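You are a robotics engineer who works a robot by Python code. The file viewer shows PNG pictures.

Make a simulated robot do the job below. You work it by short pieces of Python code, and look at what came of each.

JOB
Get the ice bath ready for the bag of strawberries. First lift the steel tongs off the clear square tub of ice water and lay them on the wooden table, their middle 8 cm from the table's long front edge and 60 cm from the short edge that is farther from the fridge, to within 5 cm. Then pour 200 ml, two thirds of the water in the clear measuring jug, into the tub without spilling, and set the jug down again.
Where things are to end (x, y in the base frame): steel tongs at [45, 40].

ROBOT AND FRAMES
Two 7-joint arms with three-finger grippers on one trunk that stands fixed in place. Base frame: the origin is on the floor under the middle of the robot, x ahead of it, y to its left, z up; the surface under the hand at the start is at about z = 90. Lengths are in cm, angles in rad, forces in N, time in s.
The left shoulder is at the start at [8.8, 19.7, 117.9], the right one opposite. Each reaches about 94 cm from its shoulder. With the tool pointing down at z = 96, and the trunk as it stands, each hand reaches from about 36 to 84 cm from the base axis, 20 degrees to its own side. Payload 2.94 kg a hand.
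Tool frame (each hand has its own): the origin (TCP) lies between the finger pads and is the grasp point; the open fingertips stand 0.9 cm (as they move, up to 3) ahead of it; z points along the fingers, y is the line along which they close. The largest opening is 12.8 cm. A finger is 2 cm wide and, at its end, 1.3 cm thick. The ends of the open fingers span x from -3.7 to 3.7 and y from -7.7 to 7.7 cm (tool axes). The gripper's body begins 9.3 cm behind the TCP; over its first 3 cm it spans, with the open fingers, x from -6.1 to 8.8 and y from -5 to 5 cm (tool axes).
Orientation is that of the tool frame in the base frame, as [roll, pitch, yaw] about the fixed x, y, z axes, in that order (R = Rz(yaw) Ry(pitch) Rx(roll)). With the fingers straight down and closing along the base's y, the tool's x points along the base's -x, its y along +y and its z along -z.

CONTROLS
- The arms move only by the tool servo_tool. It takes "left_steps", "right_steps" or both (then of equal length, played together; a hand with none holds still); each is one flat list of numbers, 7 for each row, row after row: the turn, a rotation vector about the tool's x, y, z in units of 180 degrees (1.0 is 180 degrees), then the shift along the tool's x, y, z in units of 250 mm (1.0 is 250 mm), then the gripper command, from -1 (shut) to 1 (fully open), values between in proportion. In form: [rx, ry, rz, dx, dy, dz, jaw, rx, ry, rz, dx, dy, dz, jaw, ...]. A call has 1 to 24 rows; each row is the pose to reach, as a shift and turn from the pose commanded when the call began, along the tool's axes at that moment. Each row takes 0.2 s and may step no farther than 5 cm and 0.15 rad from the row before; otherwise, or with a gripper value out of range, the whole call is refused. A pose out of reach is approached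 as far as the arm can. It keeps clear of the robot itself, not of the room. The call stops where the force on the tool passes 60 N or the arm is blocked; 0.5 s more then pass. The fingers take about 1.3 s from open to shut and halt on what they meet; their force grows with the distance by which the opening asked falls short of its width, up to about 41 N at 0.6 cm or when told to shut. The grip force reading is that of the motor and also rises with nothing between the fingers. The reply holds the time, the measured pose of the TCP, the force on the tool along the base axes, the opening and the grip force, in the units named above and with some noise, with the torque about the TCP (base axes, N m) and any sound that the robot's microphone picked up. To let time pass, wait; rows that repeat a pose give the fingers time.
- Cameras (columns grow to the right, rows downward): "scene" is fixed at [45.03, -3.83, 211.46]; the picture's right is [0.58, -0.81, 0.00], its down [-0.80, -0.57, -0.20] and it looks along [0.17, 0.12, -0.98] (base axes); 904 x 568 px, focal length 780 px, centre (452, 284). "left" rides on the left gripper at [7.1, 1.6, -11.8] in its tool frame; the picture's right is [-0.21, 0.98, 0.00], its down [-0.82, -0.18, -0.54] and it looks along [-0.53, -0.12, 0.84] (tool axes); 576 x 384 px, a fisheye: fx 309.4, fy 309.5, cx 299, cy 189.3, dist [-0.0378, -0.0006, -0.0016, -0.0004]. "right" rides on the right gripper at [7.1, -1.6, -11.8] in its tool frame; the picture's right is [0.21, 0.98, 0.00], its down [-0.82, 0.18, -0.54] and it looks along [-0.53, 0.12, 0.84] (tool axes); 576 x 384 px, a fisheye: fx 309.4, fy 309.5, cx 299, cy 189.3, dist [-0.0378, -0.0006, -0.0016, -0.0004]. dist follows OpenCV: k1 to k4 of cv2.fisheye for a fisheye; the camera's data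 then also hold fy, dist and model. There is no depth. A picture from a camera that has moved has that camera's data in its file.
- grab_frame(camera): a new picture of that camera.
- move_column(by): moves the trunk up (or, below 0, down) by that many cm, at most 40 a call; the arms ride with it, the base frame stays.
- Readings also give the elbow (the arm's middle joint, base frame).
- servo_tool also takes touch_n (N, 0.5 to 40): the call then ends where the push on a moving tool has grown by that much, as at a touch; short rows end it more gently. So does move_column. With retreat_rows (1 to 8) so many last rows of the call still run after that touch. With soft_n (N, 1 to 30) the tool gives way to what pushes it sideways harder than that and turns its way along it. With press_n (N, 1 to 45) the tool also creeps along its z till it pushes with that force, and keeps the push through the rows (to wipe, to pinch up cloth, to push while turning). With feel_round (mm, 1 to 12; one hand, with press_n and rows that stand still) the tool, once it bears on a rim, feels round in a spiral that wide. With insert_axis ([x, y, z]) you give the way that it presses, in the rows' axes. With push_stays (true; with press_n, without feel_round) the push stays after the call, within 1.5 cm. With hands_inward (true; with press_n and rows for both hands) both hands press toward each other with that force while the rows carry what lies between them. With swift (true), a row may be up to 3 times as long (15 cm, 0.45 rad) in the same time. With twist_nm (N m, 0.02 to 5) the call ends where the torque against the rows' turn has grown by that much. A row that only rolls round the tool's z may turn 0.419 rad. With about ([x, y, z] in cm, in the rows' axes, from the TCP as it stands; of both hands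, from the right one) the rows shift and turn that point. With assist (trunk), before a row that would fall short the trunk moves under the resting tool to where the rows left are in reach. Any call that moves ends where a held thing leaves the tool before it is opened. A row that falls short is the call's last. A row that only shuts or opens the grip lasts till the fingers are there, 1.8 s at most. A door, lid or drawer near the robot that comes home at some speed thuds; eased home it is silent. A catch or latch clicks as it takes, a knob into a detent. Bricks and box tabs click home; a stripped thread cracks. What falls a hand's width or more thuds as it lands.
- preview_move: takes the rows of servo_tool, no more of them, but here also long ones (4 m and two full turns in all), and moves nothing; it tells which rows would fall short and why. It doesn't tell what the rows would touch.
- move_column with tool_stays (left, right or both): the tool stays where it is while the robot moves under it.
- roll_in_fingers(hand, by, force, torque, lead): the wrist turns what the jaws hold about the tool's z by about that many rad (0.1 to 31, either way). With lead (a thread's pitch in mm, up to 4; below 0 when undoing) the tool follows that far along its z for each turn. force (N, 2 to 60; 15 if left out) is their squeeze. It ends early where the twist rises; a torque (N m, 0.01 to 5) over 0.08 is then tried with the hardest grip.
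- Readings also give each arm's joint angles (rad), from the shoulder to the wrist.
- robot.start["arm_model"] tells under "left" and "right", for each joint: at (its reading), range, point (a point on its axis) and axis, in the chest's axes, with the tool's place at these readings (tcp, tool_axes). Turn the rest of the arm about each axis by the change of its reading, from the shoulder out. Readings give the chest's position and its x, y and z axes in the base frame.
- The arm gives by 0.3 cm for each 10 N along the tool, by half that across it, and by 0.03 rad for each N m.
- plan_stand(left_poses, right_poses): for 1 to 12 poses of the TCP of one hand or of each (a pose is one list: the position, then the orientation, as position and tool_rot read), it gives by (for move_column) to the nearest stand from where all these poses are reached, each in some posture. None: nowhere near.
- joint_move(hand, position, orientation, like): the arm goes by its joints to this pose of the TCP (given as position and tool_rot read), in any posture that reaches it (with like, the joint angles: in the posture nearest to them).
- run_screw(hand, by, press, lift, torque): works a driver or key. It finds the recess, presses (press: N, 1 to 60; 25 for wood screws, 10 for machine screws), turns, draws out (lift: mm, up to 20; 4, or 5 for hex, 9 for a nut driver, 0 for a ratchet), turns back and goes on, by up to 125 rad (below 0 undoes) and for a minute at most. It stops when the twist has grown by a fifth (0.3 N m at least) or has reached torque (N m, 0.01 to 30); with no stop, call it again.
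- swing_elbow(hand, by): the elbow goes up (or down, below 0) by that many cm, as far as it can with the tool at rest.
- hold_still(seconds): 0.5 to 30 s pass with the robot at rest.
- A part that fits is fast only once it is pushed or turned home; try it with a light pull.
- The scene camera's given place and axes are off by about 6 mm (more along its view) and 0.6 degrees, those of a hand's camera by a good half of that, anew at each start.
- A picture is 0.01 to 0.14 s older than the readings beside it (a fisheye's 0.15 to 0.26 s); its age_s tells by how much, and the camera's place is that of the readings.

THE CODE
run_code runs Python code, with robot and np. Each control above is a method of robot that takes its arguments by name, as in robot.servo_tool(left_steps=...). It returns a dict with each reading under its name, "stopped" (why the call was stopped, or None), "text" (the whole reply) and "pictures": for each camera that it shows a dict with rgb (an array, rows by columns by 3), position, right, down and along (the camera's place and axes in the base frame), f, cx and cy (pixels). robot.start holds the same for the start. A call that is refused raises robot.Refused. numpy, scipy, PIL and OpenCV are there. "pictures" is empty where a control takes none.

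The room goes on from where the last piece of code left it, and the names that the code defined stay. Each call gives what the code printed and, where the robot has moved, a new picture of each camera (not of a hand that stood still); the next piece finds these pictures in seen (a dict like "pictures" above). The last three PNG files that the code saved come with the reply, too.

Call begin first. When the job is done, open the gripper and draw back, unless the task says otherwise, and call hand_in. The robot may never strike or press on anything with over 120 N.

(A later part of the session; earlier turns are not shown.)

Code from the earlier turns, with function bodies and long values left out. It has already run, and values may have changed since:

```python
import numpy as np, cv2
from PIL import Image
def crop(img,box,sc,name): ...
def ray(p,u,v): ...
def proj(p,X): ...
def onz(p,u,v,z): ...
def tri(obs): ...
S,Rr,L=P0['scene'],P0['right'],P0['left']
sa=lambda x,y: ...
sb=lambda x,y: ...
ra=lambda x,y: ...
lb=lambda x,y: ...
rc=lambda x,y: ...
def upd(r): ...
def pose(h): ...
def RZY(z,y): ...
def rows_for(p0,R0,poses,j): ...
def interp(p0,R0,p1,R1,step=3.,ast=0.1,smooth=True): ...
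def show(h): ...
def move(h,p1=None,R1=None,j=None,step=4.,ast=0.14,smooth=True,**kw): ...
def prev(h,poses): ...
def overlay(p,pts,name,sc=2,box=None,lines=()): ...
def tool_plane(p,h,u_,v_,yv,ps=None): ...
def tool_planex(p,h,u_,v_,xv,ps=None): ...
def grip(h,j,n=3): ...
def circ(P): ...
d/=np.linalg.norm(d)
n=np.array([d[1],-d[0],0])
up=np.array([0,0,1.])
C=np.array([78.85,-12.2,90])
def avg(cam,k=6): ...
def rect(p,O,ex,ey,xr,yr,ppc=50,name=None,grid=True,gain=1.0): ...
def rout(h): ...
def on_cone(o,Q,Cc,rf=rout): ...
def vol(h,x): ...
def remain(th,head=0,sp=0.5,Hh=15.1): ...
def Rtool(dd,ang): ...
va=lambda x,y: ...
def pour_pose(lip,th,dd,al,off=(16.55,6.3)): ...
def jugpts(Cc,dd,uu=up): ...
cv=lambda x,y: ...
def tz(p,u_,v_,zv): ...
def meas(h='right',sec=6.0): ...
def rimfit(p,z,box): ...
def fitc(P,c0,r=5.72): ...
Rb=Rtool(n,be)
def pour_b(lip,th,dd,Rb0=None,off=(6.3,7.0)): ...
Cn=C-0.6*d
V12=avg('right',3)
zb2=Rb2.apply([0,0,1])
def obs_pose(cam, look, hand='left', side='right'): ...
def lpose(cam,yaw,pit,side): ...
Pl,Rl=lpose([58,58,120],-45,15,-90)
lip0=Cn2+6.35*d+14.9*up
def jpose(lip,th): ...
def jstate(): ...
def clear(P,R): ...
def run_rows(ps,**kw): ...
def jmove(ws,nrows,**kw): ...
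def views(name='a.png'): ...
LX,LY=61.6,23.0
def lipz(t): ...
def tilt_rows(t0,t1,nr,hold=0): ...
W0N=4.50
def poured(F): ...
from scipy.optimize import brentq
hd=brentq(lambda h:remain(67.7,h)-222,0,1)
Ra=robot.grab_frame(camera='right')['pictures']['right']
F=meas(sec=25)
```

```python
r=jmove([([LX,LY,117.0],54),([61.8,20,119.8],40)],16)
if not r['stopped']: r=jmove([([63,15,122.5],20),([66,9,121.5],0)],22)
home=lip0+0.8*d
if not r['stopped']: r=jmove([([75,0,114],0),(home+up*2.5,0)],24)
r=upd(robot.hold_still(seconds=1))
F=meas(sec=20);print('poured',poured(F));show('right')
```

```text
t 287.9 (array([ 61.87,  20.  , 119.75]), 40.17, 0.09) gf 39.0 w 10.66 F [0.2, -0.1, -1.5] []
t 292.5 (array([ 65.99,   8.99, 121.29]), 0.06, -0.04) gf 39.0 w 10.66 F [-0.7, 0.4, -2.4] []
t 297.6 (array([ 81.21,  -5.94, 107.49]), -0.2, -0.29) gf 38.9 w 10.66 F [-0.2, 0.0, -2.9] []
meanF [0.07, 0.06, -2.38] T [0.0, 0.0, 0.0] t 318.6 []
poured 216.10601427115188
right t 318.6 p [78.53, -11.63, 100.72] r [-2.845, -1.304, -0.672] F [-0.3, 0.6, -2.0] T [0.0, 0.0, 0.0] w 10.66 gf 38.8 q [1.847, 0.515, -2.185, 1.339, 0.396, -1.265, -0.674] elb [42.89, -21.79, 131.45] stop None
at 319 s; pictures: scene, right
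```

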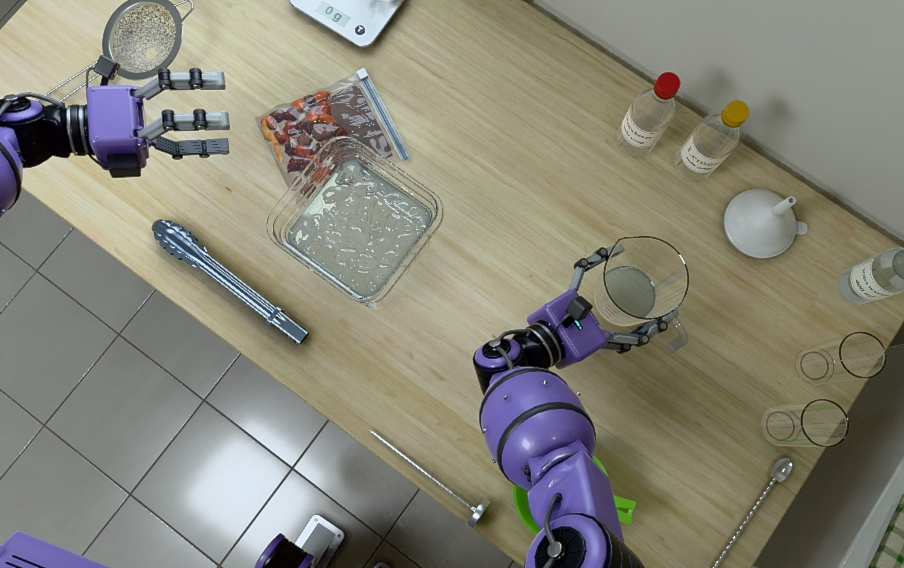

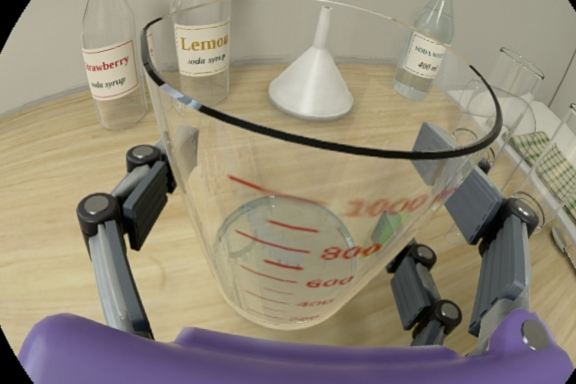

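```python
Fb=meas(sec=25);print(poured(Fb))
P,R=jpose(home+up*0.7,0);r=move('right',P,R,step=0.5)
P,R=jpose(home-up*0.5,0);r=move('right',P,R,step=0.12,smooth=False,touch_n=3)
F=meas(sec=2);print(jstate())
```

```text
meanF [0.01, 0.01, -2.49] T [0.0, -0.03, -0.01] t 343.6 []
204.89296636085624
right t 345.0 p [78.34, -11.96, 98.82] r [-2.845, -1.304, -0.672] F [-0.5, 0.0, -2.5] T [0.03, -0.01, -0.01] w 10.66 gf 39.3 q [1.808, 0.497, -2.187, 1.306, 0.375, -1.264, -0.658] elb [42.7, -21.66, 129.82] stop None
STOP time_s: 347.2
left_position: [60.6, 45.03, 115.35]
left_tool_rot: [1.833, 0.0, 0.787]
left_ft_force: [0.3, -0.6, -0.2]
left_torque: [0.0, 0.0, 0.03]
left_grip_width: 12.8
left_gripper_force: 0.0
left_joint angles: [-1.04, 2.262, 0.429, 1.258, 0.946, 1.091, -0.677]
left_elbow: [20.0, 49.64, 141.64]
right_position: [78.45, -11.87, 98.24]
right_tool_rot: [-2.865, -1.301, -0.657]
right_ft_force: [0.5, 0.0, 0.2]
right_torque: [0.08, -0.08, 0.01]
right_grip_width: 10.66
right_gripper_force: 39.1
right_joint angles: [1.796, 0.487, -2.185, 1.285, 0.374, -1.255, -0.663]
right_elbow: [42.6, -21.4, 128.91]
right joints allow a turn about the tool's z of: [5.236, -2.443]
trunk travel left (down, up): [-50.7, 4.0]
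chest position: [1.64, -0.01, 130.55]
chest axes: [[0.9621, 0.0, -0.2727], [0.0, 1.0, 0.0], [0.2727, 0.0, 0.9621]]
stopped in row 8 (right hand): the force on the tool changed by as much as was asked; the commanded pose now lies on the row's line, as far along as the tool got
right t 347.2 p [78.45, -11.87, 98.24] r [-2.865, -1.301, -0.657] F [0.5, 0.0, 0.2] T [0.08, -0.08, 0.01] w 10.66 gf 39.1 q [1.796, 0.487, -2.185, 1.285, 0.374, -1.255, -0.663] elb [42.6, -21.4, 128.91] stop stopped in row 8 (right hand): the force on the tool changed by as much as was asked; the commanded pose now lies on the row's line, as far along as the tool got
meanF [0.07, -0.06, 0.5] T [0.11, -0.11, -0.03] t 349.2 []
(array([ 81.21,  -6.19, 105.01]), 0.04, -0.05)
at 349 s; pictures: scene, right
```

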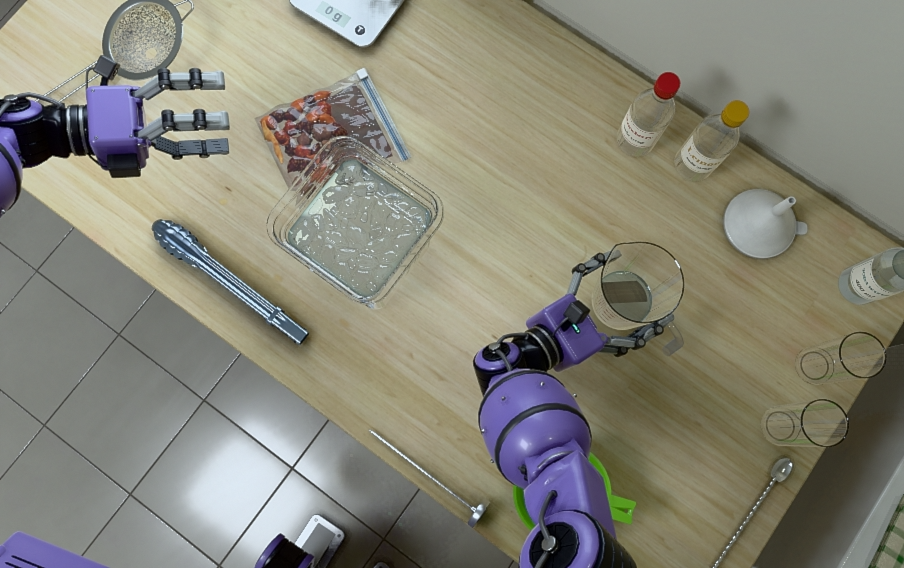

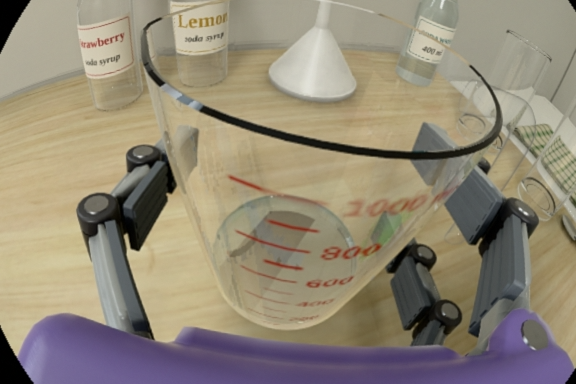

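```python
grip('right',0.72,2)
grip('right',1.0,2)
p0,R0=pose('right')
r=move('right',p0-zb2*4,R0,step=0.8,touch_n=3)
if not r['stopped']:
    r=move('right',np.array([70.8,-9.42,100.37])+0.8*d,Rb,step=1.5,ast=0.05)
    r=upd(robot.hold_still(seconds=1))
    V20=avg('right',5)
    i1=rect(V12,Cn-0.2*n,-d,up,(-6,6),(-7,9),55,None,grid=False,gain=2)
    i2=rect(V20,Cn-0.2*n+0.8*d,-d,up,(-6,6),(-7,9),55,None,grid=False,gain=2)
    Image.fromarray(np.hstack([i1,i2])).save('a.png')
```

```text
right t 350.1 p [78.45, -11.86, 98.25] r [-2.855, -1.29, -0.662] F [0.1, 0.6, -0.5] T [0.01, 0.0, 0.03] w 11.0 gf 0.1 q [1.798, 0.492, -2.182, 1.288, 0.377, -1.25, -0.663] elb [42.74, -21.41, 129.25] stop None
right t 351.3 p [78.46, -11.87, 98.26] r [-2.855, -1.29, -0.662] F [0.3, 0.2, 0.0] T [-0.01, 0.0, -0.04] w 12.81 gf 0.2 q [1.798, 0.492, -2.182, 1.29, 0.377, -1.25, -0.663] elb [42.74, -21.41, 129.25] stop None
right t 353.6 p [74.78, -10.42, 99.38] r [-2.855, -1.29, -0.662] F [0.4, -0.6, 0.1] T [0.0, -0.02, -0.01] w 12.81 gf 0.1 q [1.831, 0.515, -2.168, 1.447, 0.38, -1.368, -0.641] elb [42.49, -21.9, 130.74] stop None
right t 355.0 p [71.19, -8.69, 100.16] r [3.122, -1.312, -0.374] F [0.5, -0.6, -0.8] T [-0.01, -0.02, 0.01] w 12.81 gf 0.1 q [1.88, 0.489, -2.183, 1.562, 0.443, -1.492, -0.674] elb [42.65, -20.68, 132.14] stop None
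at 356 s; pictures: scene, right, a.png
```

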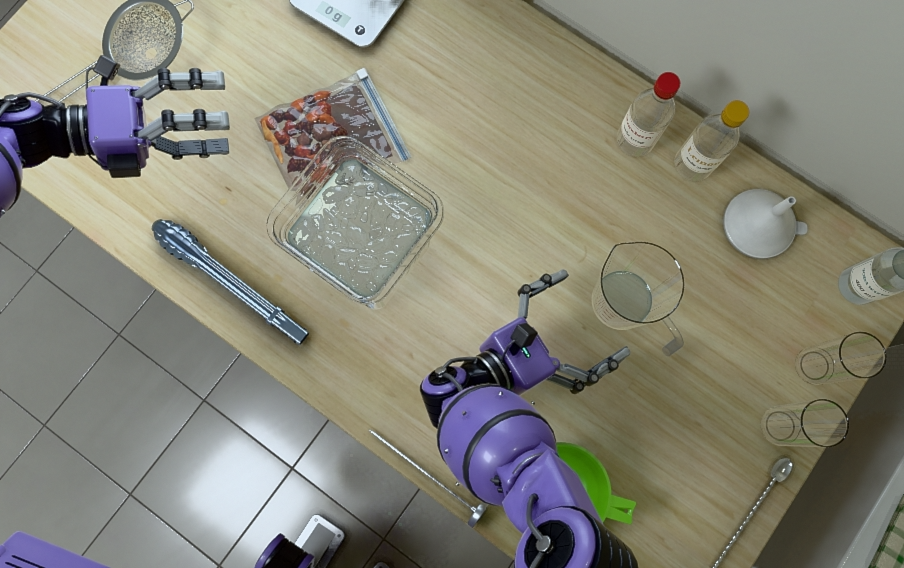

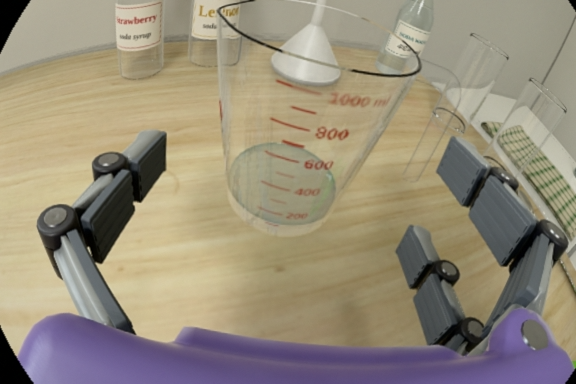

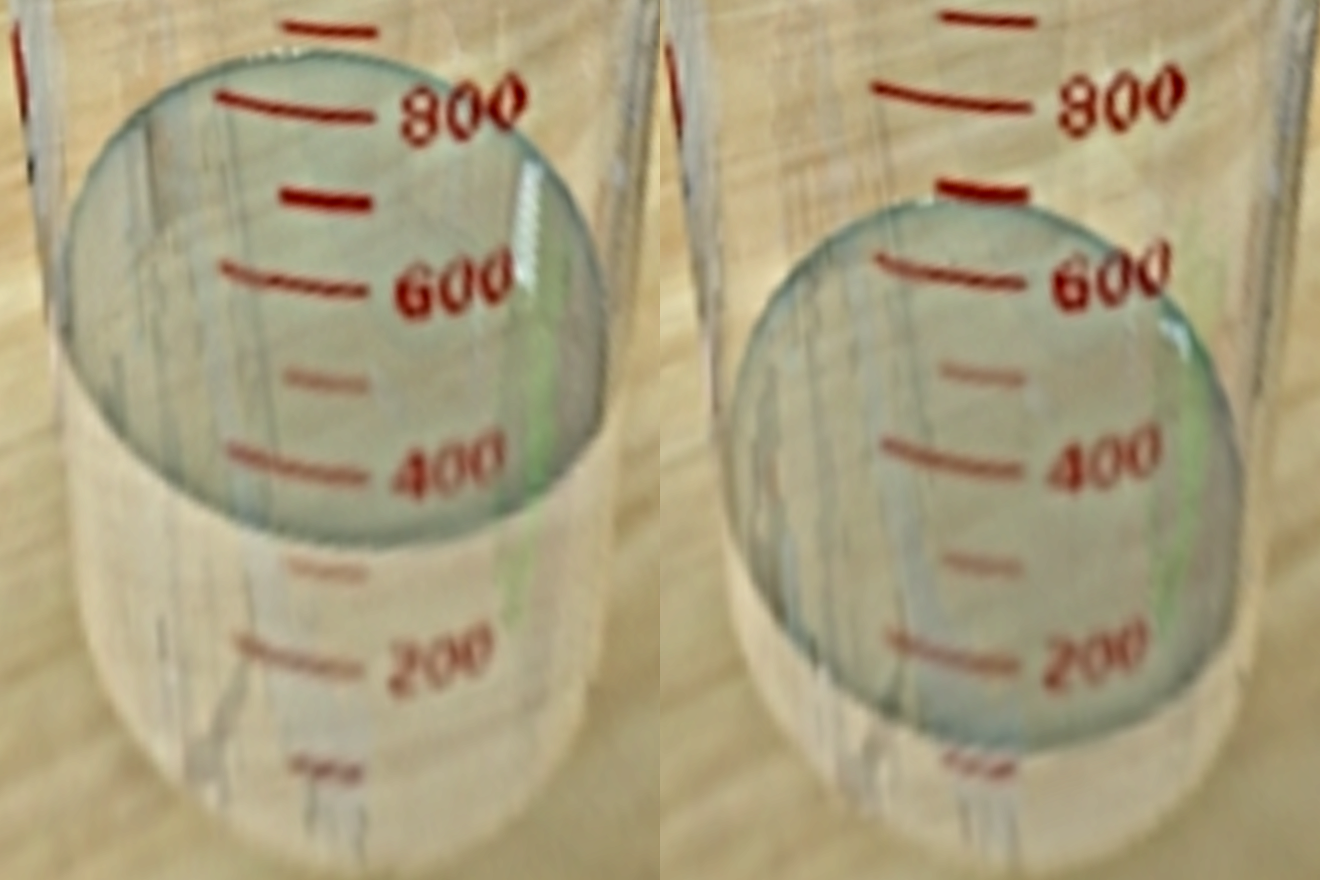

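```python
r=move('right',pose('right')[0]-n*3+up*14,Rb,step=3)
prev('right',[([55,-25,126],Rtool(n,np.radians(50))),([42,-28,126],Rtool(n,np.radians(70)))])
r=move('right',[55,-25,126],Rtool(n,np.radians(50)))
r=move('left',[50,52,128],Rl)
Sf=avg('scene',4)
a=cv2.GaussianBlur(S['rgb'].astype(np.float32),(0,0),1.2);b=cv2.GaussianBlur(Sf['rgb'].astype(np.float32),(0,0),1.2)
Image.fromarray(np.clip(128+(b-a*(np.median(b)/np.median(a)))*3,0,255).astype(np.uint8)).resize((1356,852)).save('a.png')
crop(Sf['rgb'],(130,100,720,420),2.5,'b.png')
print('jug',fitc(rimfit(Sf,105,(595,235,695,335)),C))
```

```text
right t 357.8 p [68.39, -7.46, 114.2] r [3.126, -1.306, -0.377] F [-0.7, 0.1, 0.3] T [0.02, 0.03, 0.02] w 12.81 gf 0.1 q [2.131, 0.649, -2.089, 1.85, 0.586, -1.578, -0.787] elb [40.88, -22.78, 142.63] stop None
every row is in reach
right t 360.4 p [54.96, -25.16, 125.93] r [-3.136, -0.7, -0.394] F [-0.3, 0.8, -0.2] T [0.0, 0.0, -0.01] w 12.81 gf 0.0 q [2.525, 1.492, -2.033, 2.227, 1.295, -1.286, -1.515] elb [21.77, -46.6, 150.73] stop None
left t 362.4 p [49.7, 52.28, 128.06] r [1.833, 0.0, 0.789] F [0.4, 0.4, -0.3] T [-0.03, 0.02, -0.01] w 12.8 gf 0.0 q [-0.653, 1.656, 0.798, 1.384, -0.082, 1.073, 0.059] elb [1.95, 55.95, 136.12] stop None
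jug [ 78.78 -12.35   5.73]
at 362 s; pictures: scene, right, left, a.png, b.png
```

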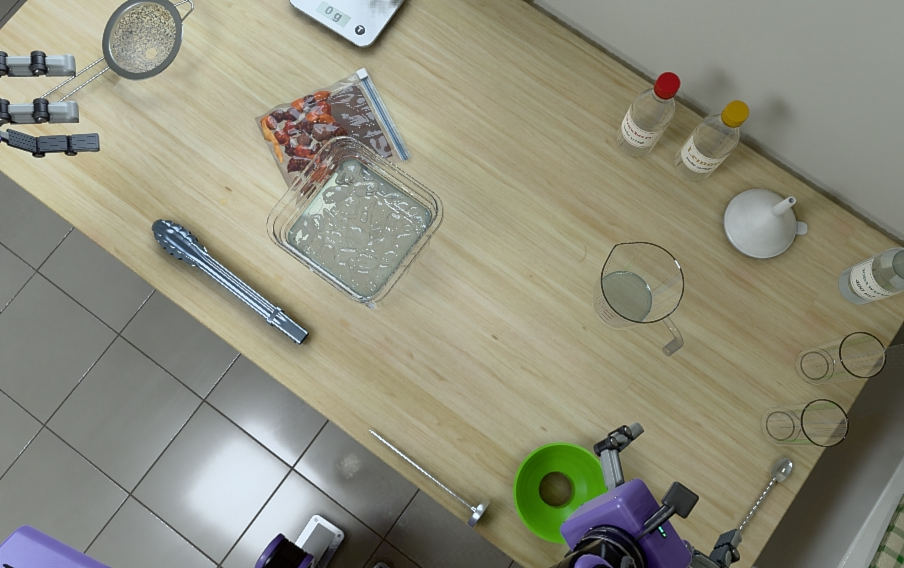

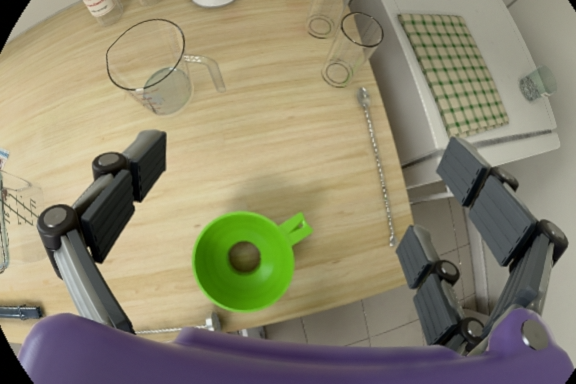

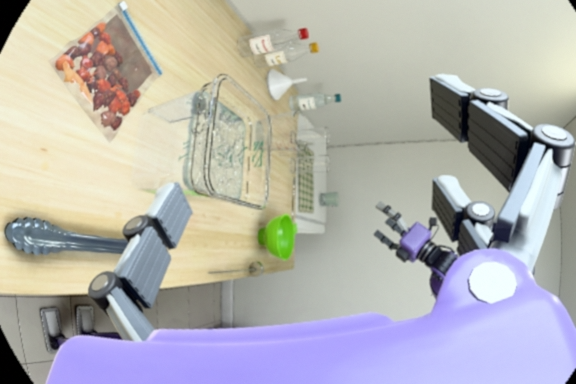

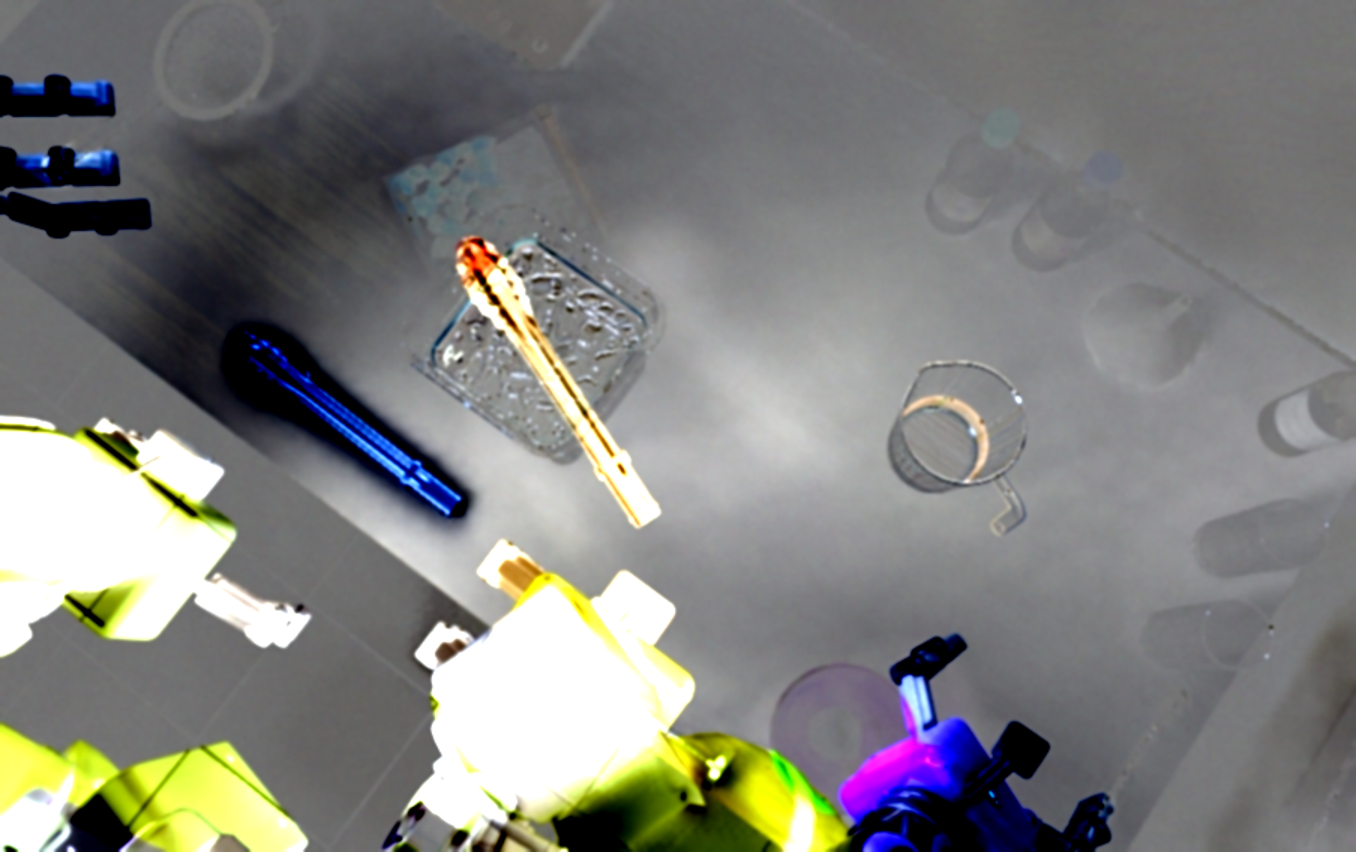

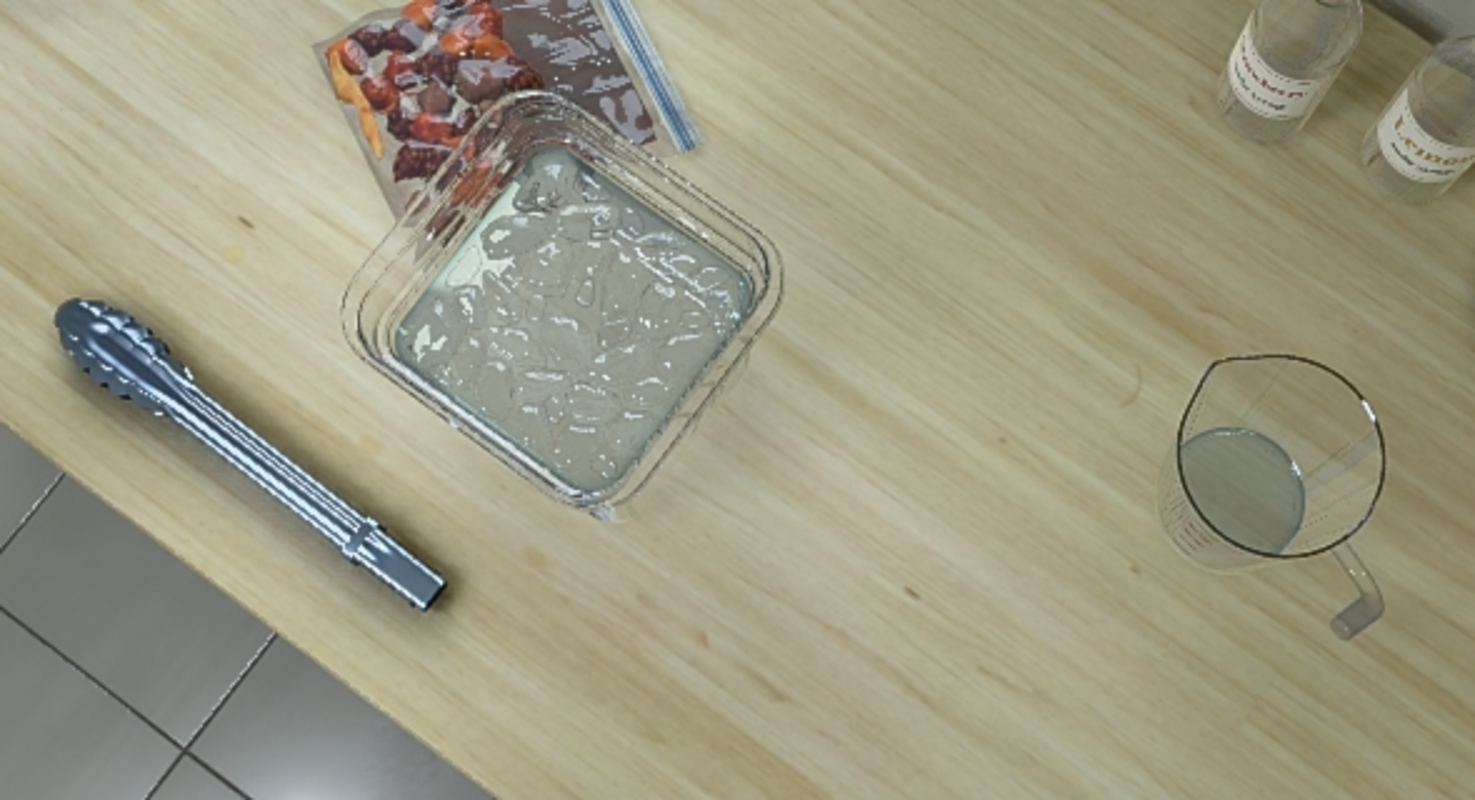

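Request:
hand_in()

```text
Handed in.
```

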